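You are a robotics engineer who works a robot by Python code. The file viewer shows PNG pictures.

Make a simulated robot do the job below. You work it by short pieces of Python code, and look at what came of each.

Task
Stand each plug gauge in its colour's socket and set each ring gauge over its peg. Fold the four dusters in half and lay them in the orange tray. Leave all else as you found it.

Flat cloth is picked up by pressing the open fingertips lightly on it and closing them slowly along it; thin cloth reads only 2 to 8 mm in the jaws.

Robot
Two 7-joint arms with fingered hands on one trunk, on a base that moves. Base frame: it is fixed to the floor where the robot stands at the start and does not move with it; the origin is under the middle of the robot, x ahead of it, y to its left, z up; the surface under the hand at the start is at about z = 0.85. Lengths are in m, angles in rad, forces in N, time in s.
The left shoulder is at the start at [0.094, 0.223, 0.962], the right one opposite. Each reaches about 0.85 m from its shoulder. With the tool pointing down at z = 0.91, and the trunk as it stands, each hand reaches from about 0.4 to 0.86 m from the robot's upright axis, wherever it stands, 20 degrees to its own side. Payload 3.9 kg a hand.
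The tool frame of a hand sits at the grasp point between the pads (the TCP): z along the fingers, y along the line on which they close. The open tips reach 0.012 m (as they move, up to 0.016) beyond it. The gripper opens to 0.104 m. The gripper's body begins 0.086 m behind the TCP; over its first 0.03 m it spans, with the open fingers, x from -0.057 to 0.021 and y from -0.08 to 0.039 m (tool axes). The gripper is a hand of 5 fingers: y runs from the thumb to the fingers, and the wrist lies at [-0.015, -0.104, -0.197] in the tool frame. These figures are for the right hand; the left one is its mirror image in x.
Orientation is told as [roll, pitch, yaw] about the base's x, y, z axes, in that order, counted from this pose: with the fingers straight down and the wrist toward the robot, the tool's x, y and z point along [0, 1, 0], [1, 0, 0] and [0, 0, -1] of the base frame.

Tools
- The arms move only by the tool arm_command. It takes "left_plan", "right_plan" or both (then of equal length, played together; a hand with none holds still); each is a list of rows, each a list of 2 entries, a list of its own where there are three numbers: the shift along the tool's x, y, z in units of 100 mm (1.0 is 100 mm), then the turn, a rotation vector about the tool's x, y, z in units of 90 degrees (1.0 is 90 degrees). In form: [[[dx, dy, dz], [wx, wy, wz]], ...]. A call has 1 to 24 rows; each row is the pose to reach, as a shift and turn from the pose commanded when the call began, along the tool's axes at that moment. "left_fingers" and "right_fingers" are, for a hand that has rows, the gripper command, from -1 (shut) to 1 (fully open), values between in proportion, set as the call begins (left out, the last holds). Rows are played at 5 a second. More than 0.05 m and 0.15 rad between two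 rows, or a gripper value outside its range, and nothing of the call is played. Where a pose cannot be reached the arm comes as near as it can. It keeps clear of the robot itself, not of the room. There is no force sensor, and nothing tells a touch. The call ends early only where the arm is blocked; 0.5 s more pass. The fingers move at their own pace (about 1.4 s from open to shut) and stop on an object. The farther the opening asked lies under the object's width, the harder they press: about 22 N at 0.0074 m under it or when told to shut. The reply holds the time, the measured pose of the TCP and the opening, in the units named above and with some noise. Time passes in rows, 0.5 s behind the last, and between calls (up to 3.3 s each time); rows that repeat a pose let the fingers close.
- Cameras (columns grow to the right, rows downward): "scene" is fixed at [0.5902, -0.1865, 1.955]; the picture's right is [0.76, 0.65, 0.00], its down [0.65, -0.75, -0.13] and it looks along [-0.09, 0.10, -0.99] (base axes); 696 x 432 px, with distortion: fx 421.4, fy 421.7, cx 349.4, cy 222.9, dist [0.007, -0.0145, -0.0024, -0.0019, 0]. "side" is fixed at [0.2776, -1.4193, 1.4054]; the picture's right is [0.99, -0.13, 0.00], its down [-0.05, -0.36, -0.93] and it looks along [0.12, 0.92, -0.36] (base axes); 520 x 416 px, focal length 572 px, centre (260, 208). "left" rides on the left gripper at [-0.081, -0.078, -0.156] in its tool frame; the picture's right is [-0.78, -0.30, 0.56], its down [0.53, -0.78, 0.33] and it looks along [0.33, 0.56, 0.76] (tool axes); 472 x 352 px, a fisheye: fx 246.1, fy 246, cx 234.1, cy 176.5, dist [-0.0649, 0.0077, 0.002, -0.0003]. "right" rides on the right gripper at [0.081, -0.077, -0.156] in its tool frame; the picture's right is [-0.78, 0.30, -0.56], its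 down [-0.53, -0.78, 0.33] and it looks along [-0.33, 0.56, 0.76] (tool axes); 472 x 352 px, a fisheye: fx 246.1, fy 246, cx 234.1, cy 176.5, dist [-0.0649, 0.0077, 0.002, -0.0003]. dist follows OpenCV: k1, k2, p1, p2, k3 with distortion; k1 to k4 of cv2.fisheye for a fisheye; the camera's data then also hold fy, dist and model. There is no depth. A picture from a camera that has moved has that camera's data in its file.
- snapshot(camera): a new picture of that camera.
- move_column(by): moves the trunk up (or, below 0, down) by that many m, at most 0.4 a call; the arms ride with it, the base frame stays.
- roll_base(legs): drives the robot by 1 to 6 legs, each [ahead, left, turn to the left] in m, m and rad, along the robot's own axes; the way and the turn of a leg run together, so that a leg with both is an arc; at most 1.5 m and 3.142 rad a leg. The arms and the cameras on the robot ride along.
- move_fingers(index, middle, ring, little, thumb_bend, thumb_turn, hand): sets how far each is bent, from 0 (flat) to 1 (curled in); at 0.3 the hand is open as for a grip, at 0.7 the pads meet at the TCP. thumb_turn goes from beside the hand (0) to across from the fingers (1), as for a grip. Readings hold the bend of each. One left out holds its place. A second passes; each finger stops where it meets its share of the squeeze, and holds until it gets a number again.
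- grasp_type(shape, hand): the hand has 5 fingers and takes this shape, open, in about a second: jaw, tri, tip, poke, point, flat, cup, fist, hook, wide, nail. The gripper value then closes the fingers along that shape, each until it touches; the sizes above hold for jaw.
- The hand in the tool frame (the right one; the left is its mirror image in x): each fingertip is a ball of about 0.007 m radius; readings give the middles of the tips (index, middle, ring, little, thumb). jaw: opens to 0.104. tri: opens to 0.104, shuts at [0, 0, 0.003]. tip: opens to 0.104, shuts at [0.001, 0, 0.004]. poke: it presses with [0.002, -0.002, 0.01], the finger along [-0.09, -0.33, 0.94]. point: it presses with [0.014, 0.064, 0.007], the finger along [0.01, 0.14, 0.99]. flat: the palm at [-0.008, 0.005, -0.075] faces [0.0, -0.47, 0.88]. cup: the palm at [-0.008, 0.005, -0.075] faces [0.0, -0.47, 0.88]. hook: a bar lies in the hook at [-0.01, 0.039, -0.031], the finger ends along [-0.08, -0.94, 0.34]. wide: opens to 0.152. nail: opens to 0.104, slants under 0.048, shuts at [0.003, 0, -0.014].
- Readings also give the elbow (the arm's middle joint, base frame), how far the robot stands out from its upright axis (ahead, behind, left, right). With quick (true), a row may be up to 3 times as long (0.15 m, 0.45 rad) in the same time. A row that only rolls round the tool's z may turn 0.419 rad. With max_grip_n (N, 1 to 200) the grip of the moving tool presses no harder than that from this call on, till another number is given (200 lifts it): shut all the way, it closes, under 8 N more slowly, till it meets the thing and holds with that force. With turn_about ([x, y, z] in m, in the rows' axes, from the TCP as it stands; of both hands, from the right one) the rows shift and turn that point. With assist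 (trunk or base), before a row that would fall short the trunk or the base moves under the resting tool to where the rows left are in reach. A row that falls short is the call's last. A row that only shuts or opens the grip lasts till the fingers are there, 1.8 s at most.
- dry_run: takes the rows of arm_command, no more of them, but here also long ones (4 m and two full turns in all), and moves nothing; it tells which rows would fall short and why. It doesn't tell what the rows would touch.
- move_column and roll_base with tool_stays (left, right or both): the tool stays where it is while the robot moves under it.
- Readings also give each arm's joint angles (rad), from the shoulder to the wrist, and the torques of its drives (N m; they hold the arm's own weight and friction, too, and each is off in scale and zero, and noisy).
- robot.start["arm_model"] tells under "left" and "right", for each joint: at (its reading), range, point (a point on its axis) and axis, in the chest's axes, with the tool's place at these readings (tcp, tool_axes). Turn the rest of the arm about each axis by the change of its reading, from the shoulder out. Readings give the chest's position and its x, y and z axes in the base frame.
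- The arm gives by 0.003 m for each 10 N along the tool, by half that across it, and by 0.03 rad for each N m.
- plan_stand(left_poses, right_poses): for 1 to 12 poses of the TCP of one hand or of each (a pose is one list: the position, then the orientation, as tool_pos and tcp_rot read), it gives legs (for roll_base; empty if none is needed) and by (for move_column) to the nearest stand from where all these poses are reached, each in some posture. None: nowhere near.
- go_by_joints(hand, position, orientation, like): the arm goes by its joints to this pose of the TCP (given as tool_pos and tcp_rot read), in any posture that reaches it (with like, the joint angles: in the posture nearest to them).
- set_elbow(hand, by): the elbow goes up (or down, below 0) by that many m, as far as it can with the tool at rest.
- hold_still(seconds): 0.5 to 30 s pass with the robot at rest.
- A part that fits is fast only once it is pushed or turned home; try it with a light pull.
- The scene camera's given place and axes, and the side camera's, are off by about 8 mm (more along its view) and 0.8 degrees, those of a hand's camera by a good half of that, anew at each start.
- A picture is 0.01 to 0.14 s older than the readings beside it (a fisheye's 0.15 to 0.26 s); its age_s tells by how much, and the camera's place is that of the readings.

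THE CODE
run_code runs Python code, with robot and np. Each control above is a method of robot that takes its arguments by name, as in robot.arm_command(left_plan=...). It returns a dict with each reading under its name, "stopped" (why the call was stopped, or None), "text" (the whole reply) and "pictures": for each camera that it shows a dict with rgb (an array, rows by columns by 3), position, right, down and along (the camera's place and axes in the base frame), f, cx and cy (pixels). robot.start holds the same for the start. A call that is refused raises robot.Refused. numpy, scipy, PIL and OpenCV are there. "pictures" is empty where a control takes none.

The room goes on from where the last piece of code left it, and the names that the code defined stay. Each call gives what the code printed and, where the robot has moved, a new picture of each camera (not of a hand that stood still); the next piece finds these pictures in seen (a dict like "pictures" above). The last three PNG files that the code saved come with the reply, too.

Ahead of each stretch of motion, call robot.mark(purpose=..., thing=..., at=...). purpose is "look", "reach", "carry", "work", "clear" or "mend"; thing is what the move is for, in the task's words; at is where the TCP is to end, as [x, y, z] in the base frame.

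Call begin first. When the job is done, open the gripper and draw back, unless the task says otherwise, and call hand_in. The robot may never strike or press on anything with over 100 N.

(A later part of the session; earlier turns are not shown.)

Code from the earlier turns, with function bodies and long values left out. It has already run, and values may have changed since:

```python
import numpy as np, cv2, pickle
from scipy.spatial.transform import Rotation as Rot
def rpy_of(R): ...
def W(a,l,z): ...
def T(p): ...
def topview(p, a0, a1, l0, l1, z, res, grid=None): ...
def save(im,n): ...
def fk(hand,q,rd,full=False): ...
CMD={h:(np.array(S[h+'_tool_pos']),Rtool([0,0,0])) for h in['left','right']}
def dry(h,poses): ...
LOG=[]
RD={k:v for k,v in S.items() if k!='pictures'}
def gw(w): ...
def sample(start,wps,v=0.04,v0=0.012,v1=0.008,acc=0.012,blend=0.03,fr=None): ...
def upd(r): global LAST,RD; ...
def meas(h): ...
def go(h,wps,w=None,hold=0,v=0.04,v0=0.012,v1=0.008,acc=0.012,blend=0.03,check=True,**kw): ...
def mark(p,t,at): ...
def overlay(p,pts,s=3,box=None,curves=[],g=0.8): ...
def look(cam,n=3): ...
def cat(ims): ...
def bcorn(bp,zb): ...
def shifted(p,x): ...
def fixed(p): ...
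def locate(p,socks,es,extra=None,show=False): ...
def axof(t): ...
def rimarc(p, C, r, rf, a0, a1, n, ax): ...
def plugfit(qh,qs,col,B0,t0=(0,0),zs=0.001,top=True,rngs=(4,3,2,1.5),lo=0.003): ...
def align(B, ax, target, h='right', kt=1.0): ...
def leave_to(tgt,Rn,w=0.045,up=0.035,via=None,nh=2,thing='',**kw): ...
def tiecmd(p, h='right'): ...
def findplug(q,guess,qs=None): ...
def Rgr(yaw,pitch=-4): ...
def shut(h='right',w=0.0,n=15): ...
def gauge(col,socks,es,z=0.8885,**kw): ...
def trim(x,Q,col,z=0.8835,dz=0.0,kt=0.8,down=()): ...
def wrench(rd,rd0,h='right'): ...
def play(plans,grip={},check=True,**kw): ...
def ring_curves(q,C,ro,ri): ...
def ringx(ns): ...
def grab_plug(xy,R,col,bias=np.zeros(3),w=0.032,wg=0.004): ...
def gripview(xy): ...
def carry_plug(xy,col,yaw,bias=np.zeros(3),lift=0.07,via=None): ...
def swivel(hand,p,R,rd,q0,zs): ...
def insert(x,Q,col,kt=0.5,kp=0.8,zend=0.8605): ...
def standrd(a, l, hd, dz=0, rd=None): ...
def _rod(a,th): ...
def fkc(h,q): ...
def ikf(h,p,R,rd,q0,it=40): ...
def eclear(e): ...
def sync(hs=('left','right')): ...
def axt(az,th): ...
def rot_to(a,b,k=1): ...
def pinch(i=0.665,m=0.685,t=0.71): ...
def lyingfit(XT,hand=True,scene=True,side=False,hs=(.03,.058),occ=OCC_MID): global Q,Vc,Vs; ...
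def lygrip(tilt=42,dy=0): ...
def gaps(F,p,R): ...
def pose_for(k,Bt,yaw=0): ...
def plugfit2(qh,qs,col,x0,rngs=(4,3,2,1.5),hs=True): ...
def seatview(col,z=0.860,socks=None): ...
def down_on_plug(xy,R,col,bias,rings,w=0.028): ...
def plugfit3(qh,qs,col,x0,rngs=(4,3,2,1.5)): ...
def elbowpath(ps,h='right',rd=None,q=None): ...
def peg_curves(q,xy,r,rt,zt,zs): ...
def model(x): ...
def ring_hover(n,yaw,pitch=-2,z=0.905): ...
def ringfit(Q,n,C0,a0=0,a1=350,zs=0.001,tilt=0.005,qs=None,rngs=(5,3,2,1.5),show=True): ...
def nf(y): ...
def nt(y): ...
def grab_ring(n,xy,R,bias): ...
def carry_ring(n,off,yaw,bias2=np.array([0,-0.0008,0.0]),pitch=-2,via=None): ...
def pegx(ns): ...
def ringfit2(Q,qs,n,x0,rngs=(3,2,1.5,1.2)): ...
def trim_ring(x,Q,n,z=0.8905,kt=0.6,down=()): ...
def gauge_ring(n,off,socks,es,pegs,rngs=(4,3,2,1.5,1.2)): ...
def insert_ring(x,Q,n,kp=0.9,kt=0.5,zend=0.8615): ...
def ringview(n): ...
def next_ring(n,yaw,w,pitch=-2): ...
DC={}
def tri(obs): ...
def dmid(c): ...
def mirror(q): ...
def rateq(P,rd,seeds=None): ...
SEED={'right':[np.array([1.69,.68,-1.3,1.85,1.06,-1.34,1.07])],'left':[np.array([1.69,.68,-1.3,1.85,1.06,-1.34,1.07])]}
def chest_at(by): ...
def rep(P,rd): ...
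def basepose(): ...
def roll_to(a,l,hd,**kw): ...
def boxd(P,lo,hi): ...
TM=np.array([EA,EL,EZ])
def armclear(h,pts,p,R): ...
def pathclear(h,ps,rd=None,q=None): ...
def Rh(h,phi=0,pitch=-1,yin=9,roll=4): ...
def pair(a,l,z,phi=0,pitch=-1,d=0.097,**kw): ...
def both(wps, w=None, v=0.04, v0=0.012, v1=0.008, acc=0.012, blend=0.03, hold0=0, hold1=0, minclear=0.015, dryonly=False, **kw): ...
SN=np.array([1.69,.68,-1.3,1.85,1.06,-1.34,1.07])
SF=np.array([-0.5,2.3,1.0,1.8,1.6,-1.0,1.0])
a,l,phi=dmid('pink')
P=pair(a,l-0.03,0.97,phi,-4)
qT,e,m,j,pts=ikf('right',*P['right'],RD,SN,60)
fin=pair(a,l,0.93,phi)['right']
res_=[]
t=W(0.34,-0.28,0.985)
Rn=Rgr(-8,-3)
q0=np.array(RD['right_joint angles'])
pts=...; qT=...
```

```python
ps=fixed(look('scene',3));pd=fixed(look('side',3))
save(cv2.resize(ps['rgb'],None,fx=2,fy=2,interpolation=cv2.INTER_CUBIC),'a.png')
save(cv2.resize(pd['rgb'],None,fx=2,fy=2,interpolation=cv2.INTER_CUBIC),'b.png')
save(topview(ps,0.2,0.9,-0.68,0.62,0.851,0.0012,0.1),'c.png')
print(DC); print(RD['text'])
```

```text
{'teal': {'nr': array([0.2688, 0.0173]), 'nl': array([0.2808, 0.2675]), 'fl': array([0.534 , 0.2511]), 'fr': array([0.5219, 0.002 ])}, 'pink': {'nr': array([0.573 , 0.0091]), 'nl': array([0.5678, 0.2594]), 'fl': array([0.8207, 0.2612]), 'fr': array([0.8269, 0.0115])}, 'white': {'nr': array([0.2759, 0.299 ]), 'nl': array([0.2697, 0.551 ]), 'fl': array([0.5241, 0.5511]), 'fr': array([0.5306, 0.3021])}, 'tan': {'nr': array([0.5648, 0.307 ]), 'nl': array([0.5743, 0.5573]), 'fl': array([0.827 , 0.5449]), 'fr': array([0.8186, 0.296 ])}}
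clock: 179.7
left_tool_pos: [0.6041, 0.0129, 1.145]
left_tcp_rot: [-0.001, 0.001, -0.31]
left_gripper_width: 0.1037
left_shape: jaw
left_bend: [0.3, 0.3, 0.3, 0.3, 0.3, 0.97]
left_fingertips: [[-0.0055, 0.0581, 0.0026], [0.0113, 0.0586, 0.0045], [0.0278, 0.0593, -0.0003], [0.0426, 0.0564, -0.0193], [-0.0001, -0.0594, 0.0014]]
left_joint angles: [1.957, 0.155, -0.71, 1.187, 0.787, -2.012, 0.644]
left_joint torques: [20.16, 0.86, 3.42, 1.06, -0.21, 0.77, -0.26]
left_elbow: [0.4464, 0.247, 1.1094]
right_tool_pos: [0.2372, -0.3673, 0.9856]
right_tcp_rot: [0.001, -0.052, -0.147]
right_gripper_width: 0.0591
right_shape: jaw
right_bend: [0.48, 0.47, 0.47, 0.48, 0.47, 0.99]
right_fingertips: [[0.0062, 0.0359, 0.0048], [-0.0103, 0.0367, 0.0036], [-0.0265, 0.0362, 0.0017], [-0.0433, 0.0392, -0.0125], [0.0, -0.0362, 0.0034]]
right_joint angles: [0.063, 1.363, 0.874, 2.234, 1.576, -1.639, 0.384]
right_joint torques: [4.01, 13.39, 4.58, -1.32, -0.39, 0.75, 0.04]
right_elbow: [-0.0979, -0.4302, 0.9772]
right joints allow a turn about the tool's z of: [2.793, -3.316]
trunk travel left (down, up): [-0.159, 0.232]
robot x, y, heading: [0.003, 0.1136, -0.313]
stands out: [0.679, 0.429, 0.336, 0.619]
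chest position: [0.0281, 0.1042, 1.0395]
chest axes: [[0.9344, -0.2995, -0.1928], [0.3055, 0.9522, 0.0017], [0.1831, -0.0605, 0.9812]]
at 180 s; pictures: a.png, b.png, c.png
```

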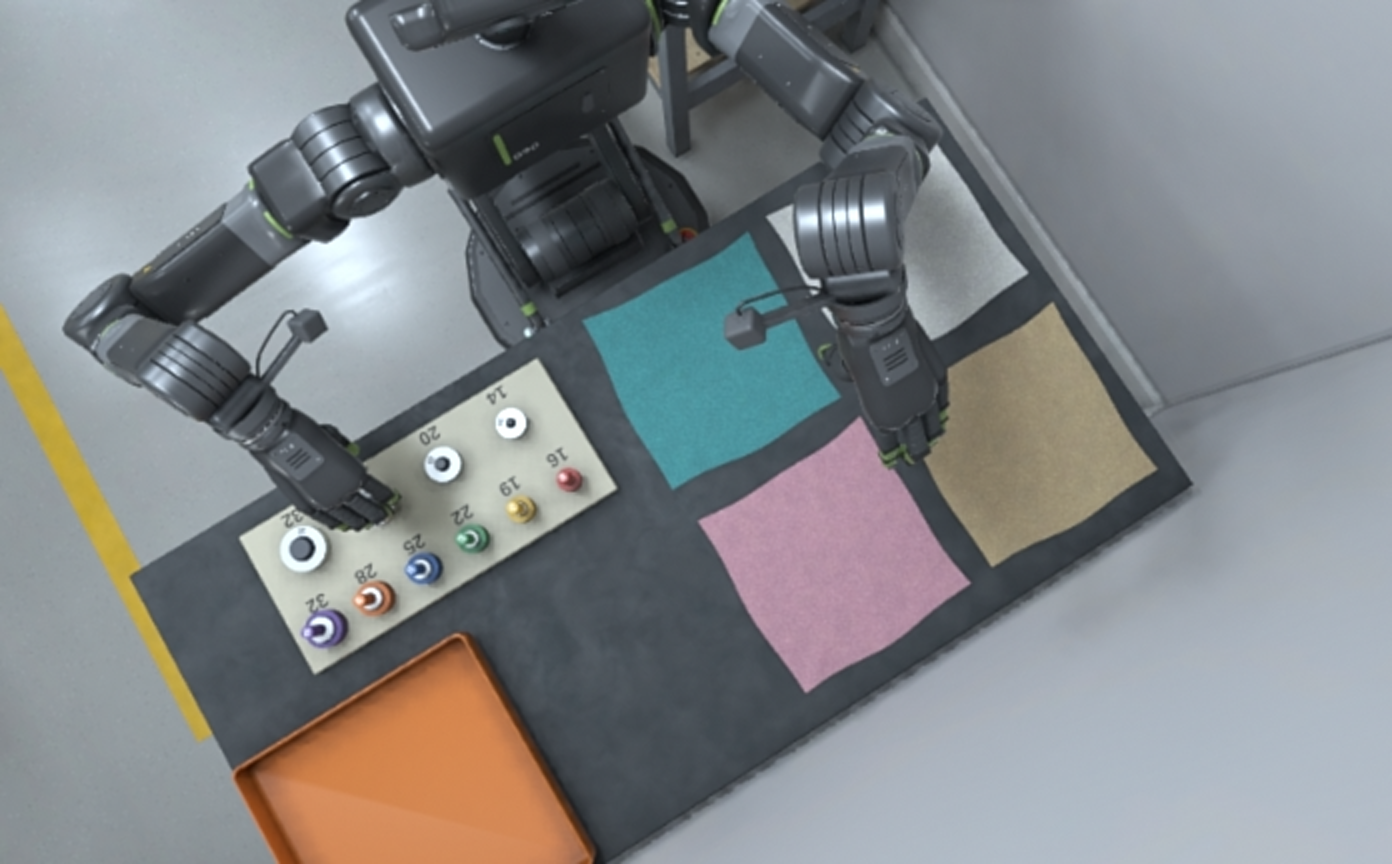

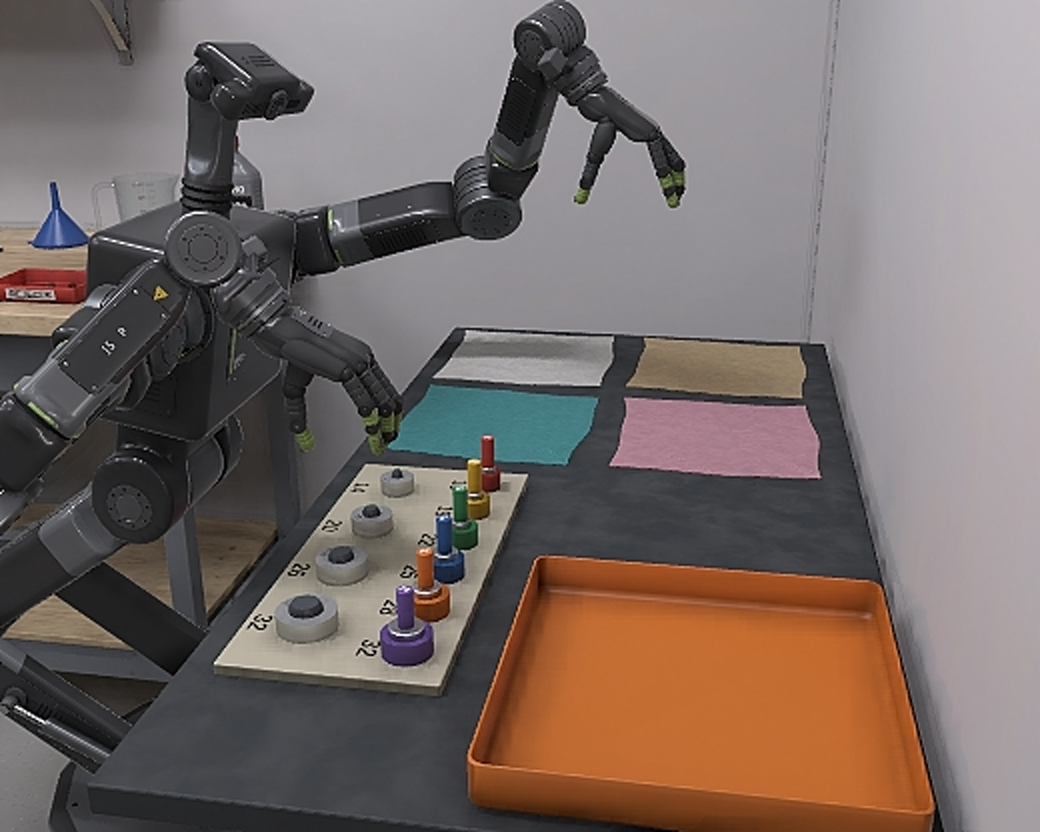

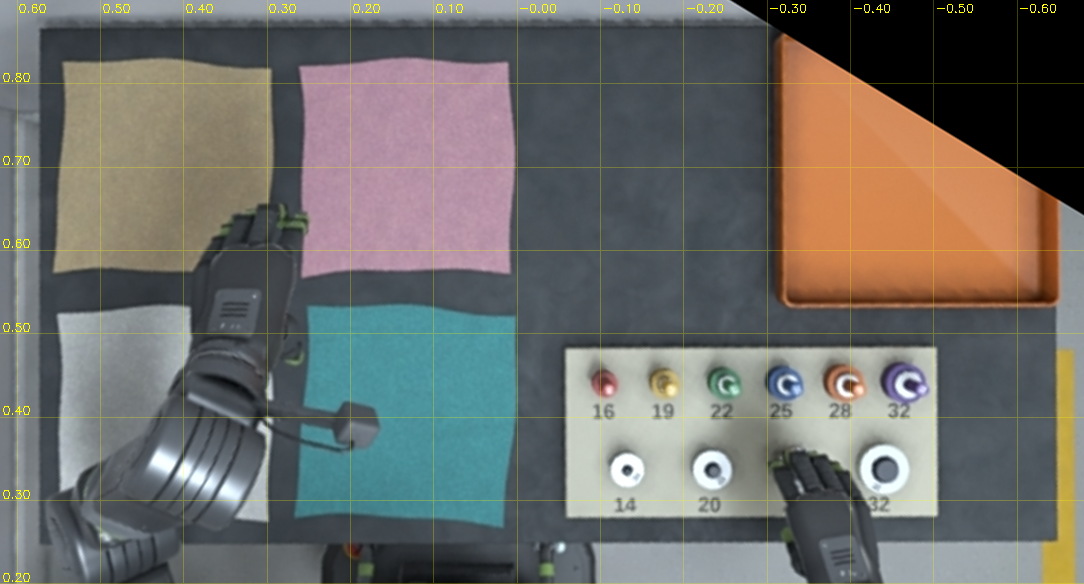

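```python
a,l,phi=dmid('pink');PK=pair(a,l,0.86,phi,-5)
mark('reach','pink duster',PK['right'][0])
r=robot.go_by_joints(hand='right',position=[float(x) for x in W(0.49,-0.15,0.995)],orientation=[float(x) for x in rpy_of(Rh('right',0,-3))],like=[1.82,1.1,-1.15,1.94,1.37,-1.43,0.69])
upd(r);sync(('right',));print(r['text'][:1200]);print(T(np.array(RD['right_tool_pos'])),T(np.array(RD['right_elbow'])))
```

```text
clock: 183.7
left_tool_pos: [0.6029, 0.0134, 1.1439]
left_tcp_rot: [-0.001, 0.001, -0.31]
left_gripper_width: 0.1037
left_shape: jaw
left_bend: [0.3, 0.3, 0.3, 0.3, 0.3, 0.97]
left_fingertips: [[-0.0055, 0.0581, 0.0026], [0.0113, 0.0586, 0.0045], [0.0278, 0.0593, -0.0003], [0.0426, 0.0564, -0.0193], [-0.0001, -0.0594, 0.0014]]
left_joint angles: [1.957, 0.154, -0.71, 1.19, 0.787, -2.014, 0.646]
left_joint torques: [19.76, 1.47, 3.32, 1.5, -0.29, 0.77, -0.31]
left_elbow: [0.4454, 0.2458, 1.1107]
right_tool_pos: [0.4216, -0.2908, 0.9945]
right_tcp_rot: [0.065, -0.049, -0.146]
right_gripper_width: 0.0591
right_shape: jaw
right_bend: [0.48, 0.47, 0.47, 0.48, 0.47, 0.99]
right_fingertips: [[0.0062, 0.0359, 0.0048], [-0.0103, 0.0367, 0.0036], [-0.0265, 0.0362, 0.0017], [-0.0433, 0.0392, -0.0125], [0.0, -0.0362, 0.0034]]
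right_joint angles: [1.791, 1.08, -1.084, 1.944, 1.37, -1.468, 0.695]
right_joint torques: [11.68, -0.26, 6.47, -1.33, -0.57, 0.77, -0.05]
right_elbow: [0.0715, -0.4374, 1.0436]
trunk travel left (down, up): [-0.159, 0.232]
robot x, y, heading: [0.003, 0.1136, -0.313]
stands out: [0.679, 0.429, 0.336, 0.581]
chest position: [0.0291, 0.1048, 1.0386]
chest axes: [[0.9343, -
[ 0.4895 -0.1506  0.9945] [ 0.1997 -0.3957  1.0436]
at 184 s; pictures: scene, right, side
```

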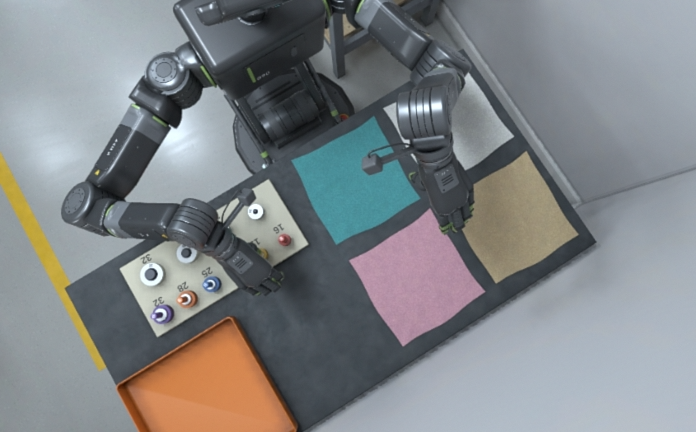

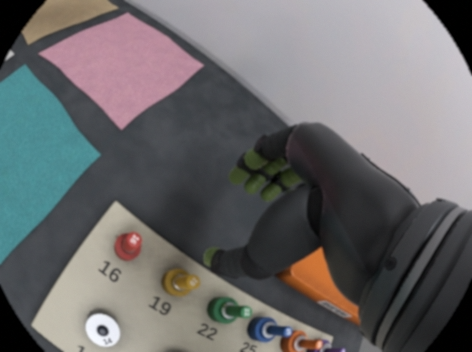

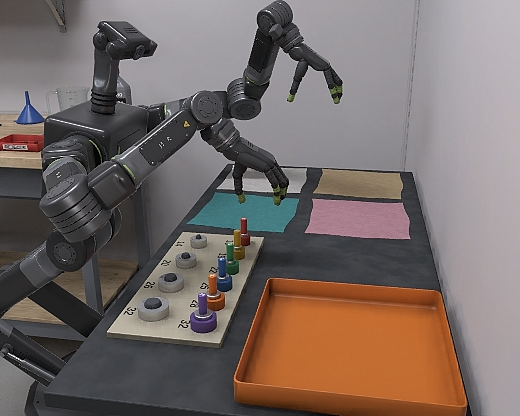

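```python
seenw=set()
for rd in LOG:
    if rd.get('right_shape')!='jaw': continue
    w=round(rd['right_gripper_width']*200)/200
    if w in seenw: continue
    seenw.add(w);f=np.array(rd['right_fingertips']);print(rd['right_gripper_width'],f[[0,1,2,4],1].round(4),f[[0,1,2,4],2].round(4))
a,l,phi=dmid('pink');print(a,l,phi)
P1=pair(a-0.03,l,0.96,phi,-1);P2=pair(a,l,0.885,phi,-1);P3=pair(a,l,0.858,phi,-1)
both([P1,P2,P3],dryonly=True)
print(rep(P3,RD))
```

```text
0.0453 [ 0.0302  0.029   0.0316 -0.0294] [ 0.0038  0.0044 -0.0006  0.0032]
0.0323 [ 0.0222  0.022   0.0231 -0.0244] [ 0.0036  0.0034 -0.0006  0.003 ]
0.0052 [ 0.0071  0.0089  0.0026 -0.0132] [0.0038 0.0043 0.0008 0.0021]
0.0075 [ 0.0019  0.0125  0.0029 -0.0096] [0.0018 0.004  0.0001 0.002 ]
0.0006 [-0.0011  0.0101  0.0005 -0.0101] [ 0.0027  0.0047 -0.0002  0.0027]
0.0411 [ 0.0275  0.0269  0.0271 -0.0285] [0.0035 0.0037 0.0009 0.003 ]
0.0332 [ 0.023   0.0233  0.0239 -0.0242] [0.0038 0.004  0.0006 0.0025]
0.066 [ 0.0401  0.04    0.0412 -0.0412] [ 0.0044  0.0043 -0.0003  0.003 ]
0.0612 [ 0.0385  0.0376  0.0378 -0.0384] [0.0044 0.0034 0.0002 0.0033]
0.0684 [ 0.0397  0.041   0.0406 -0.0417] [0.0034 0.0036 0.0007 0.0029]
0.0745 [ 0.0437  0.0438  0.0441 -0.0435] [ 0.0042  0.0034 -0.0007  0.0032]
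0.0556 [ 0.0362  0.0363  0.0358 -0.0355] [0.0041 0.0039 0.0008 0.0027]
0.6970815984789934 0.13529342821807624 1.3019223645214837
left clear 0.056 ('table', 10) ik err 0.0 margin 0.22
right clear 0.035 ('plugs', 3) ik err 0.0 margin 0.56
every row is in reach
left fingertips at the last pose, as now bent (base frame): [[0.782, -0.018, 0.858], [0.791, -0.003, 0.856], [0.799, 0.012, 0.859], [0.803, 0.028, 0.877], [0.679, 0.037, 0.857]]
right fingertips at the last pose, as now bent (base frame): [[0.716, -0.173, 0.856], [0.714, -0.19, 0.855], [0.712, -0.206, 0.857], [0.712, -0.223, 0.869], [0.642, -0.17, 0.855]]
R e0.000 m0.65 j2 c0.14 L e0.000 m0.79 j2 c0.14
at 184 s; pictures: scene, side
```

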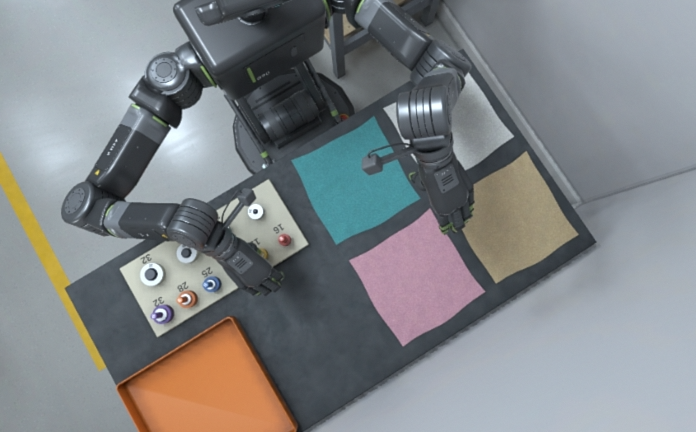

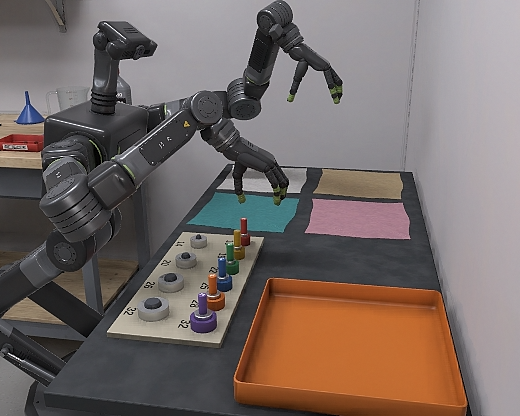

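```python
mark('reach','pink duster',P3['right'][0])
r=both([P1,P2],w=0.068)
for h in('left','right'): print(h,T(np.array(RD[h+'_tool_pos'])).round(4),T(CMD[h][0]).round(4),RD[h+'_joint angles'],RD[h+'_gripper_width'],RD[h+'_joint torques'])
pl=look('left');pr=look('right');ps=fixed(look('scene'));pd=fixed(look('side'))
def tips(h):
    p,R=CMD[h];return [p+R@np.array(f) for f in RD[h+'_fingertips']]
def outline(c,z=0.851):
    d=DC[c];k=['nr','nl','fl','fr','nr'];return np.array([W(*(d[k[i]]+(d[k[i+1]]-d[k[i]])*t),z) for i in range(4) for t in np.linspace(0,1,15)])
def midline(c,z=0.851):
    d=DC[c];A=(d['nr']+d['fr'])/2;B=(d['nl']+d['fl'])/2;return np.array([W(*(A+(B-A)*t),z) for t in np.linspace(0,1,15)])
save(cat([overlay(tiecmd(pl,'left'),tips('left'),2,curves=[outline('pink'),midline('pink')]),overlay(tiecmd(pr,'right'),tips('right'),2,curves=[outline('pink'),midline('pink')])]),'a.png')
save(cat([overlay(ps,tips('left')+tips('right'),4,(320,170,520,370),curves=[outline('pink'),midline('pink')]),overlay(pd,tips('left')+tips('right'),4,(250,90,450,290),curves=[outline('pink'),midline('pink')])]),'b.png')
```

```text
left clear 0.083 ('table', 10) ik err 0.0 margin 0.22
right clear 0.051 ('plugs', 2) ik err 0.0 margin 0.56
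left n 11 pos [0.7331 0.0117 0.8866] err mm [ 0.5 -0.9  1.6] rot err [ 0.06 -0.14 -0.01] w 0.0695 elbow [0.347 0.415 0.97 ]
right n 11 pos [ 0.6801 -0.1734  0.8864] err mm [1.7 0.3 1.4] rot err [ 0.02 -0.28  0.09] w 0.0692 elbow [ 0.353 -0.184  1.021]
left [0.6957 0.2316 0.8866] [0.6949 0.2323 0.885 ] [1.518, 0.307, -0.86, 1.096, 0.798, -1.36, 0.452] 0.0695 [21.76, 1.2, 4.39, 3.39, -0.12, 0.84, -0.21]
right [0.7008 0.0391 0.8864] [0.6993 0.0383 0.885 ] [1.707, 0.262, -1.258, 0.984, 1.079, -1.173, 0.553] 0.0692 [20.86, 0.41, 5.2, 1.48, -0.38, 0.72, -0.03]
at 187 s; pictures: scene, right, left, side, a.png, b.png
```

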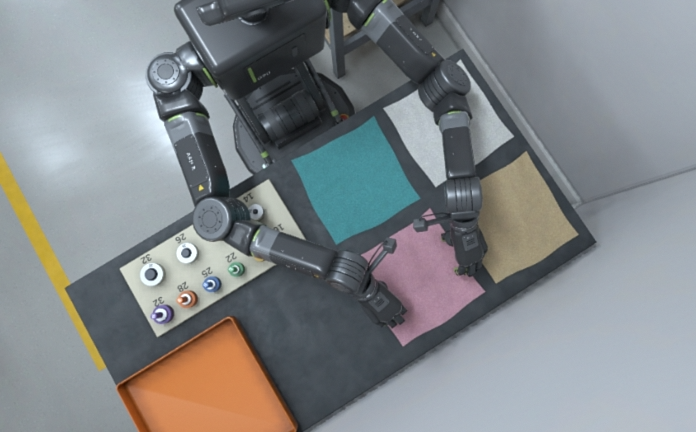

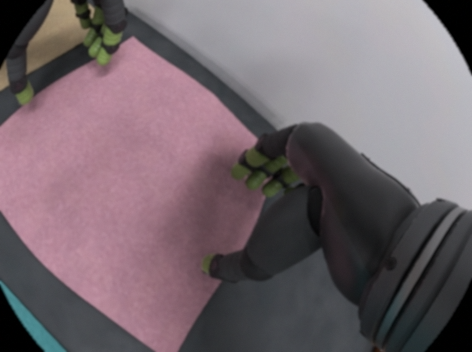

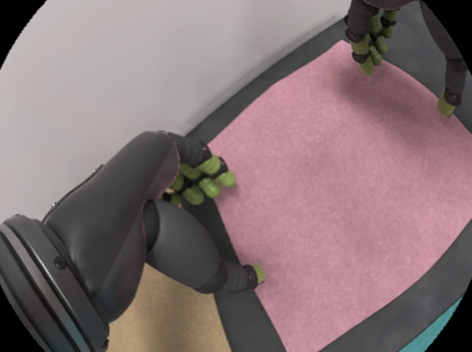

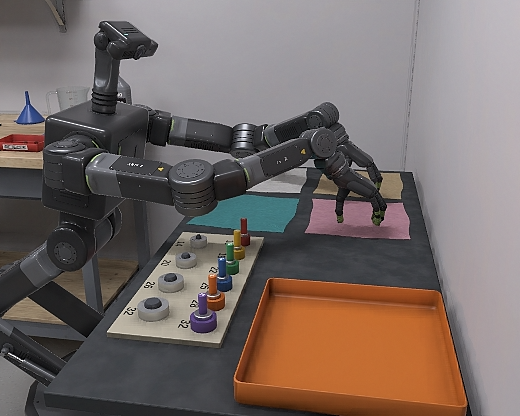

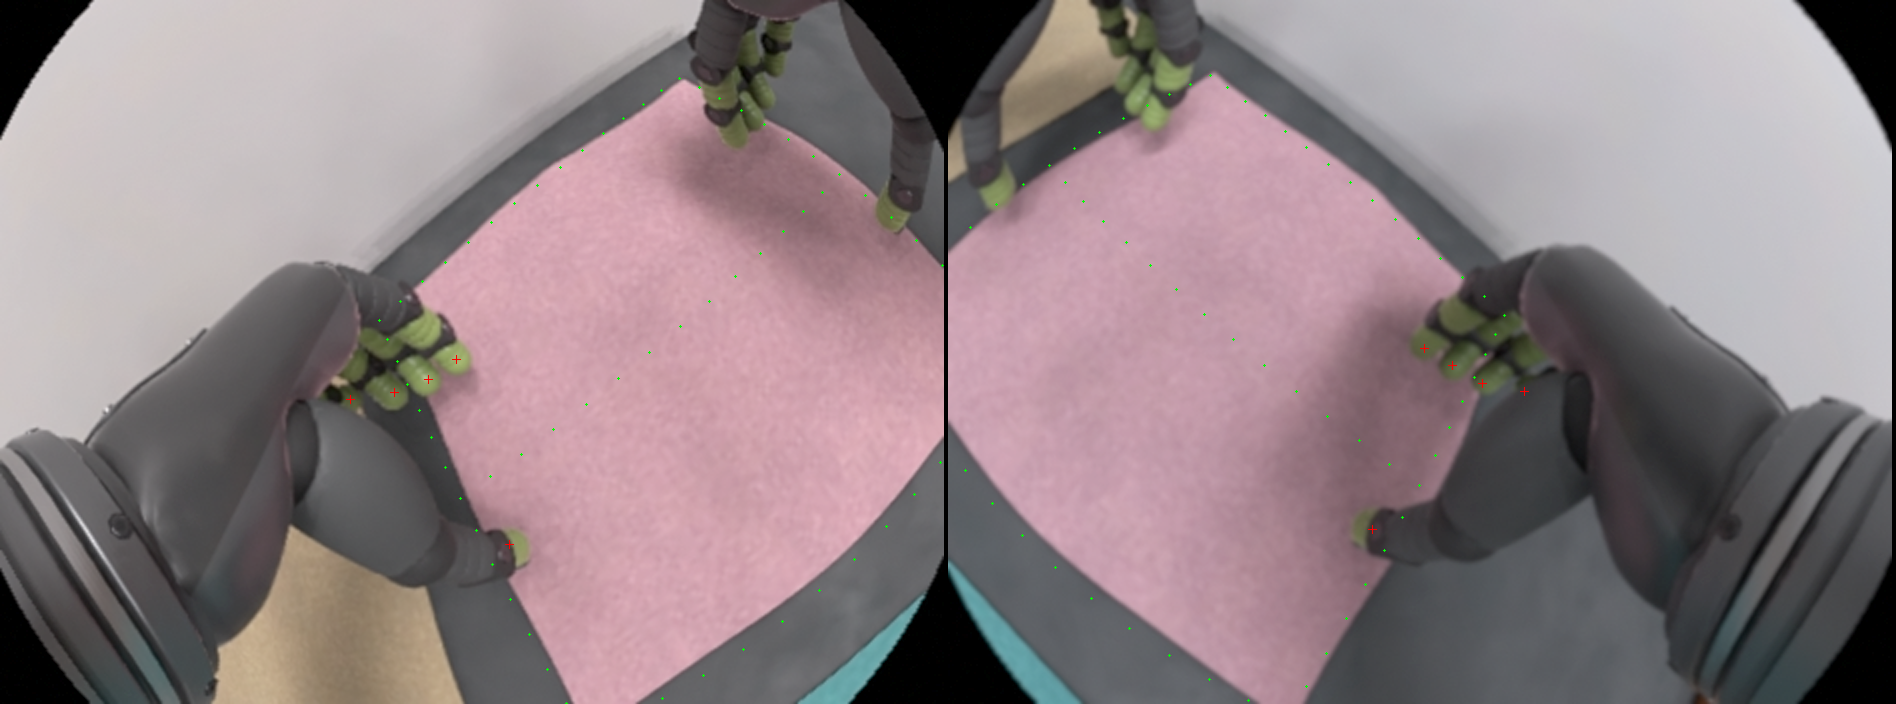

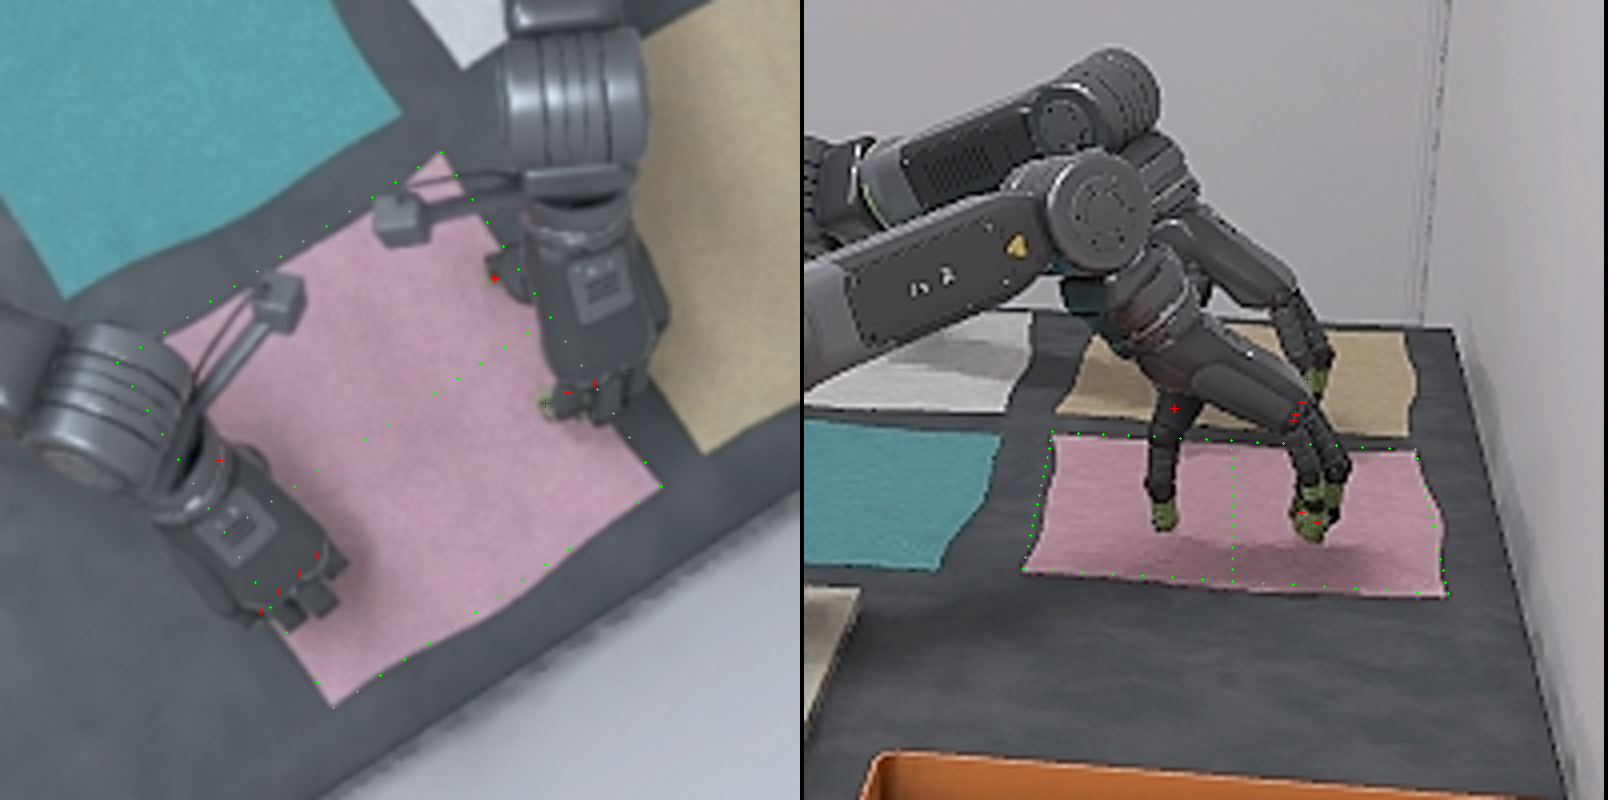

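```python
def stat():
    for h in('left','right'):
        f=np.array(RD[h+'_fingertips']);p,R=meas(h)
        print(h,'meas',T(p).round(4),'cmd',T(CMD[h][0]).round(4),'w',RD[h+'_gripper_width'],'tau',RD[h+'_joint torques'],'\n   tips y',f[[0,1,2,4],1],'z',f[[0,1,2,4],2],'tipz',((f@R.T+p)[[0,1,2,4],2]).round(4),'roterr',np.degrees(Rot.from_matrix(R@CMD[h][1].T).as_rotvec()@TM.T).round(2))
stat()
P3=pair(a,l,0.860,phi,-1)
r=both([P3],v=0.012,v0=0.008,v1=0.003,acc=0.004)
stat()
def handviews(c=None,name='a.png',s=2):
    global pl,pr
    pl=look('left');pr=look('right')
    cv=[] if c is None else [outline(c),midline(c)]
    save(cat([overlay(tiecmd(pl,'left'),[],s,curves=cv),overlay(tiecmd(pr,'right'),[],s,curves=cv)]),name)
handviews('pink')
```

```text
left meas [0.6957 0.2316 0.8866] cmd [0.6949 0.2323 0.885 ] w 0.0695 tau [21.76, 1.2, 4.39, 3.39, -0.12, 0.84, -0.21] 
   tips y [ 0.0411  0.0407  0.042  -0.0416] z [ 0.0041  0.0039 -0.0004  0.0037] tipz [0.8837 0.8828 0.8861 0.8821] roterr [ 0.1  -0.12 -0.01]
right meas [0.7008 0.0391 0.8864] cmd [0.6993 0.0383 0.885 ] w 0.0692 tau [20.86, 0.41, 5.2, 1.48, -0.38, 0.72, -0.03] 
   tips y [ 0.0411  0.0418  0.0415 -0.0416] z [0.004  0.0036 0.001  0.0028] tipz [0.8837 0.883  0.8845 0.8827] roterr [ 0.1  -0.26  0.09]
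left clear 0.058 ('table', 10) ik err 0.0 margin 0.72
right clear 0.036 ('plugs', 3) ik err 0.0 margin 0.66
left n 4 pos [0.7312 0.0128 0.8622] err mm [-1.4  0.2  2.2] rot err [ 0.03  0.06 -0.01] w 0.0692 elbow [0.343 0.417 0.956]
right n 4 pos [ 0.679  -0.1729  0.8629] err mm [0.6 0.8 2.9] rot err [ 0.16 -0.06  0.09] w 0.0691 elbow [ 0.35  -0.185  1.013]
left meas [0.6935 0.2321 0.8622] cmd [0.6949 0.2323 0.86  ] w 0.0692 tau [20.9, 0.29, 3.27, 2.65, 0.14, 0.61, -0.29] 
   tips y [ 0.0411  0.0407  0.042  -0.0416] z [ 0.0041  0.0039 -0.0004  0.0037] tipz [0.8591 0.8583 0.8615 0.8579] roterr [ 0.01  0.07 -0.01]
right meas [0.6996 0.0393 0.8629] cmd [0.6993 0.0383 0.86  ] w 0.0691 tau [18.41, 0.12, 4.18, 0.65, -0.3, 0.4, -0.04] 
   tips y [ 0.0411  0.0418  0.0415 -0.0421] z [0.004  0.0036 0.001  0.0038] tipz [0.86   0.8593 0.8608 0.8585] roterr [ 0.17 -0.01  0.09]
at 188 s; pictures: scene, right, left, side, a.png
```

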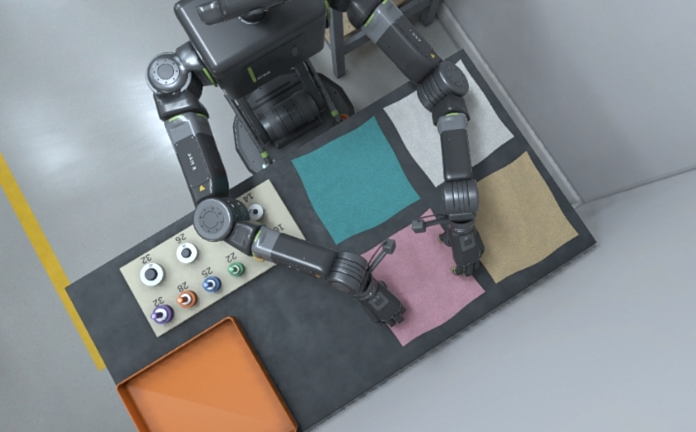

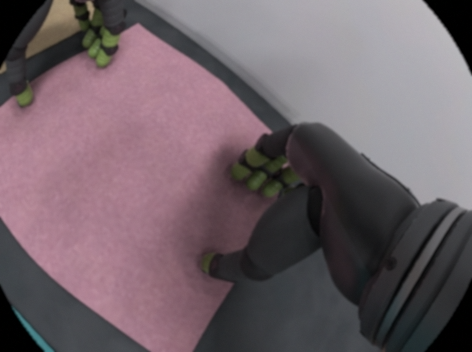

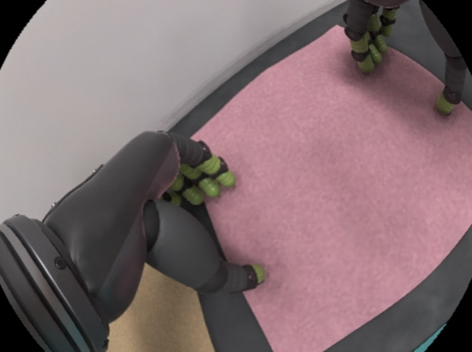

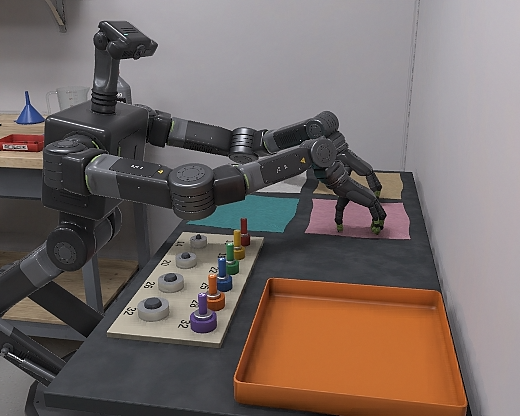

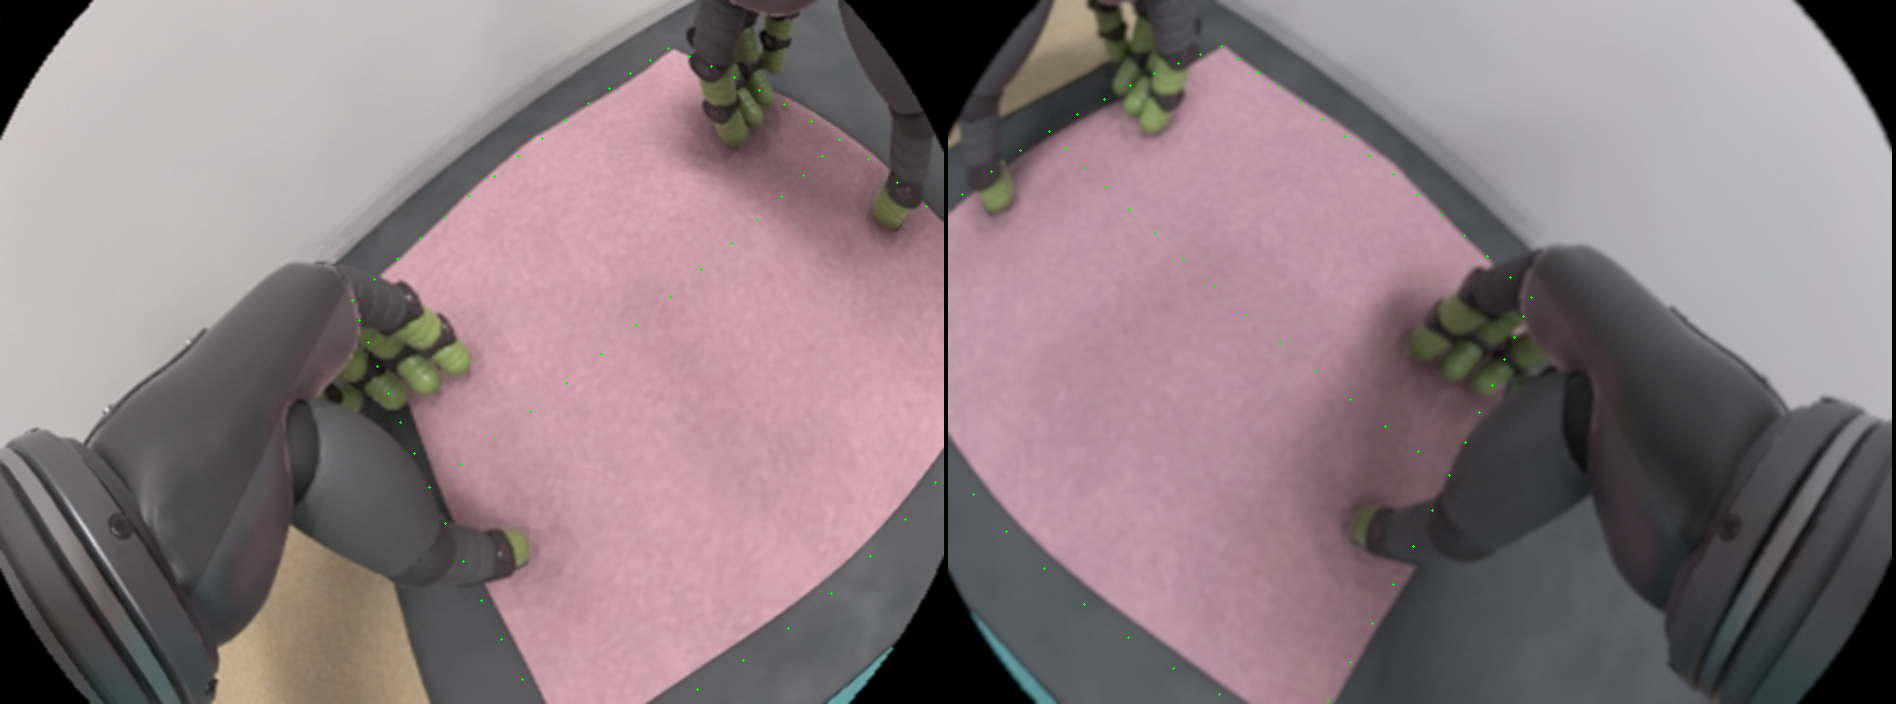

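```python
mark('work','pink duster',P3['right'][0])
P4=pair(a,l,0.858,phi,-1)
r=play({h:[P4[h]]*8 for h in P4},{'left':0.0,'right':0.0},max_grip_n=7)
stat();handviews('pink')
```

```text
right n 8 pos [ 0.6797 -0.1731  0.8624] err mm [1.3 0.6 4.4] rot err [ 0.   -0.39  0.15] w 0.0407 elbow [ 0.348 -0.182  1.014]
left n 8 pos [0.7326 0.0109 0.8625] err mm [ 0.  -1.7  4.5] rot err [-0.04 -0.22 -0.07] w 0.046 elbow [0.342 0.416 0.956]
left meas [0.6954 0.2307 0.8625] cmd [0.6949 0.2323 0.858 ] w 0.046 tau [18.54, 0.51, 2.81, 2.39, 0.24, 0.2, -0.23] 
   tips y [ 0.0099  0.0337  0.0125 -0.0416] z [ 0.0034  0.0047 -0.0003  0.0037] tipz [0.8597 0.8578 0.8613 0.858 ] roterr [ 0.03 -0.22 -0.07]
right meas [0.7003 0.0393 0.8624] cmd [0.6993 0.0383 0.858 ] w 0.0407 tau [16.89, 0.13, 3.48, 0.87, -0.13, -0.03, 0.0] 
   tips y [ 0.0106  0.0331  0.0099 -0.0404] z [0.0055 0.0045 0.0006 0.0029] tipz [0.8576 0.858  0.8602 0.8585] roterr [ 0.12 -0.37  0.15]
at 191 s; pictures: scene, right, left, side, a.png
```

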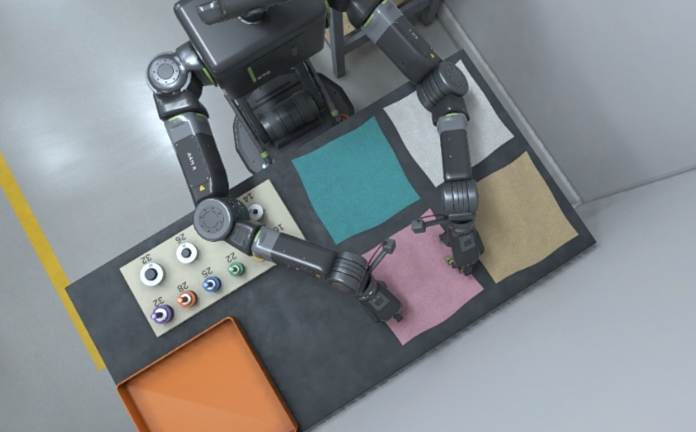

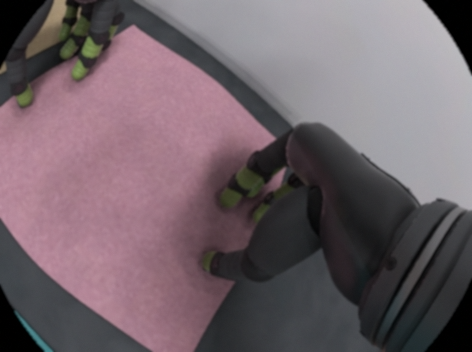

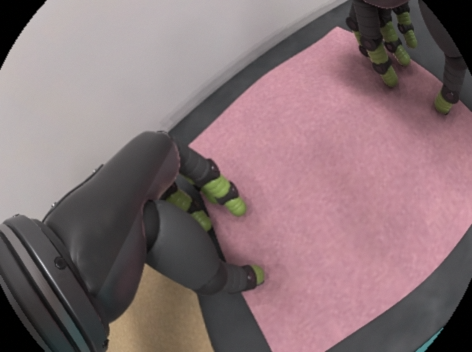

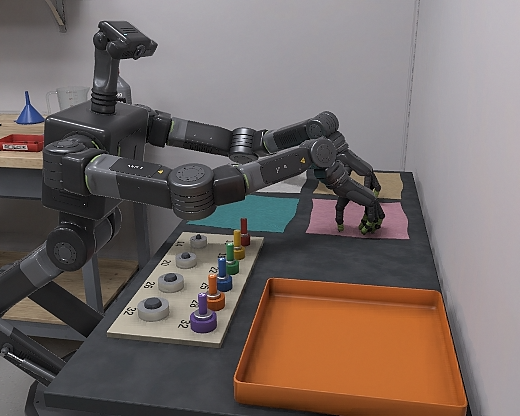

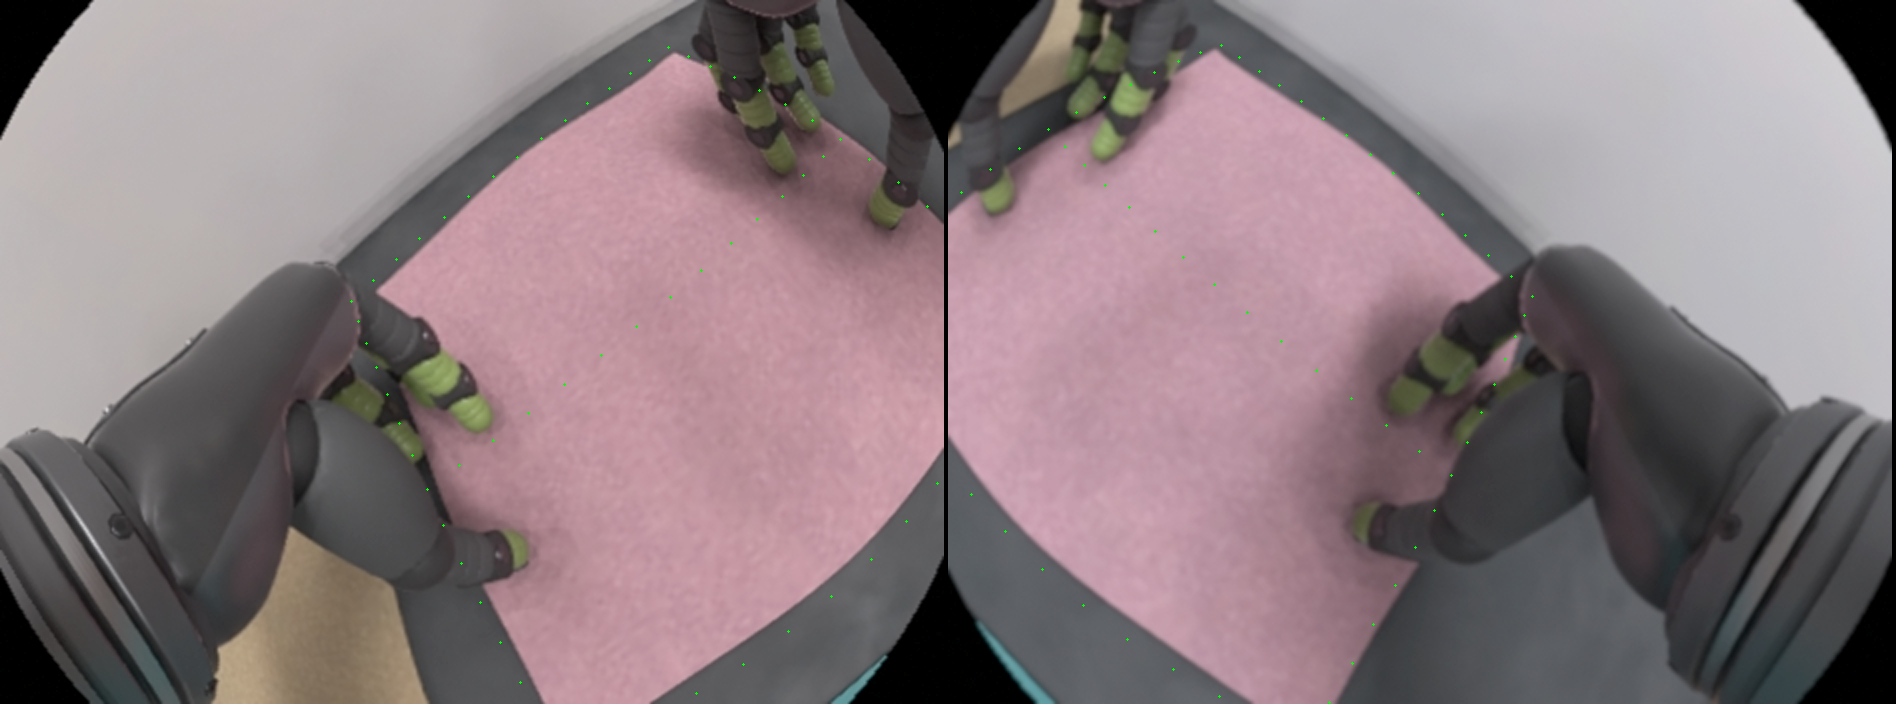

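```python
def shut2(w=0.0,n=25,k=1):
    z=[[[0,0,0],[0,0,0]]]*k
    r=robot.arm_command(left_plan=z,right_plan=z,left_fingers=gw(w),right_fingers=gw(w),max_grip_n=n);upd(r);print(r['stopped'],RD['clock'])
shut2(0,30)
stat();handviews('pink')
```

```text
None 191.3
left meas [0.6955 0.231  0.8605] cmd [0.6949 0.2323 0.858 ] w 0.0229 tau [20.39, 0.51, 3.91, 2.59, -0.04, 0.36, -0.23] 
   tips y [-0.0076  0.0269  0.011  -0.018 ] z [0.0007 0.0021 0.0004 0.0004] tipz [0.86   0.8581 0.8585 0.8598] roterr [-0.01 -0.1   0.05]
right meas [0.7002 0.0377 0.8603] cmd [0.6993 0.0383 0.858 ] w 0.0224 tau [17.91, 0.09, 4.35, 0.75, -0.18, -0.03, -0.01] 
   tips y [-0.0053  0.0261  0.0106 -0.0163] z [ 0.0005  0.0029 -0.0001  0.0004] tipz [0.86   0.8573 0.8588 0.8595] roterr [ 0.11 -0.32  0.15]
at 192 s; pictures: scene, right, left, side, a.png
```

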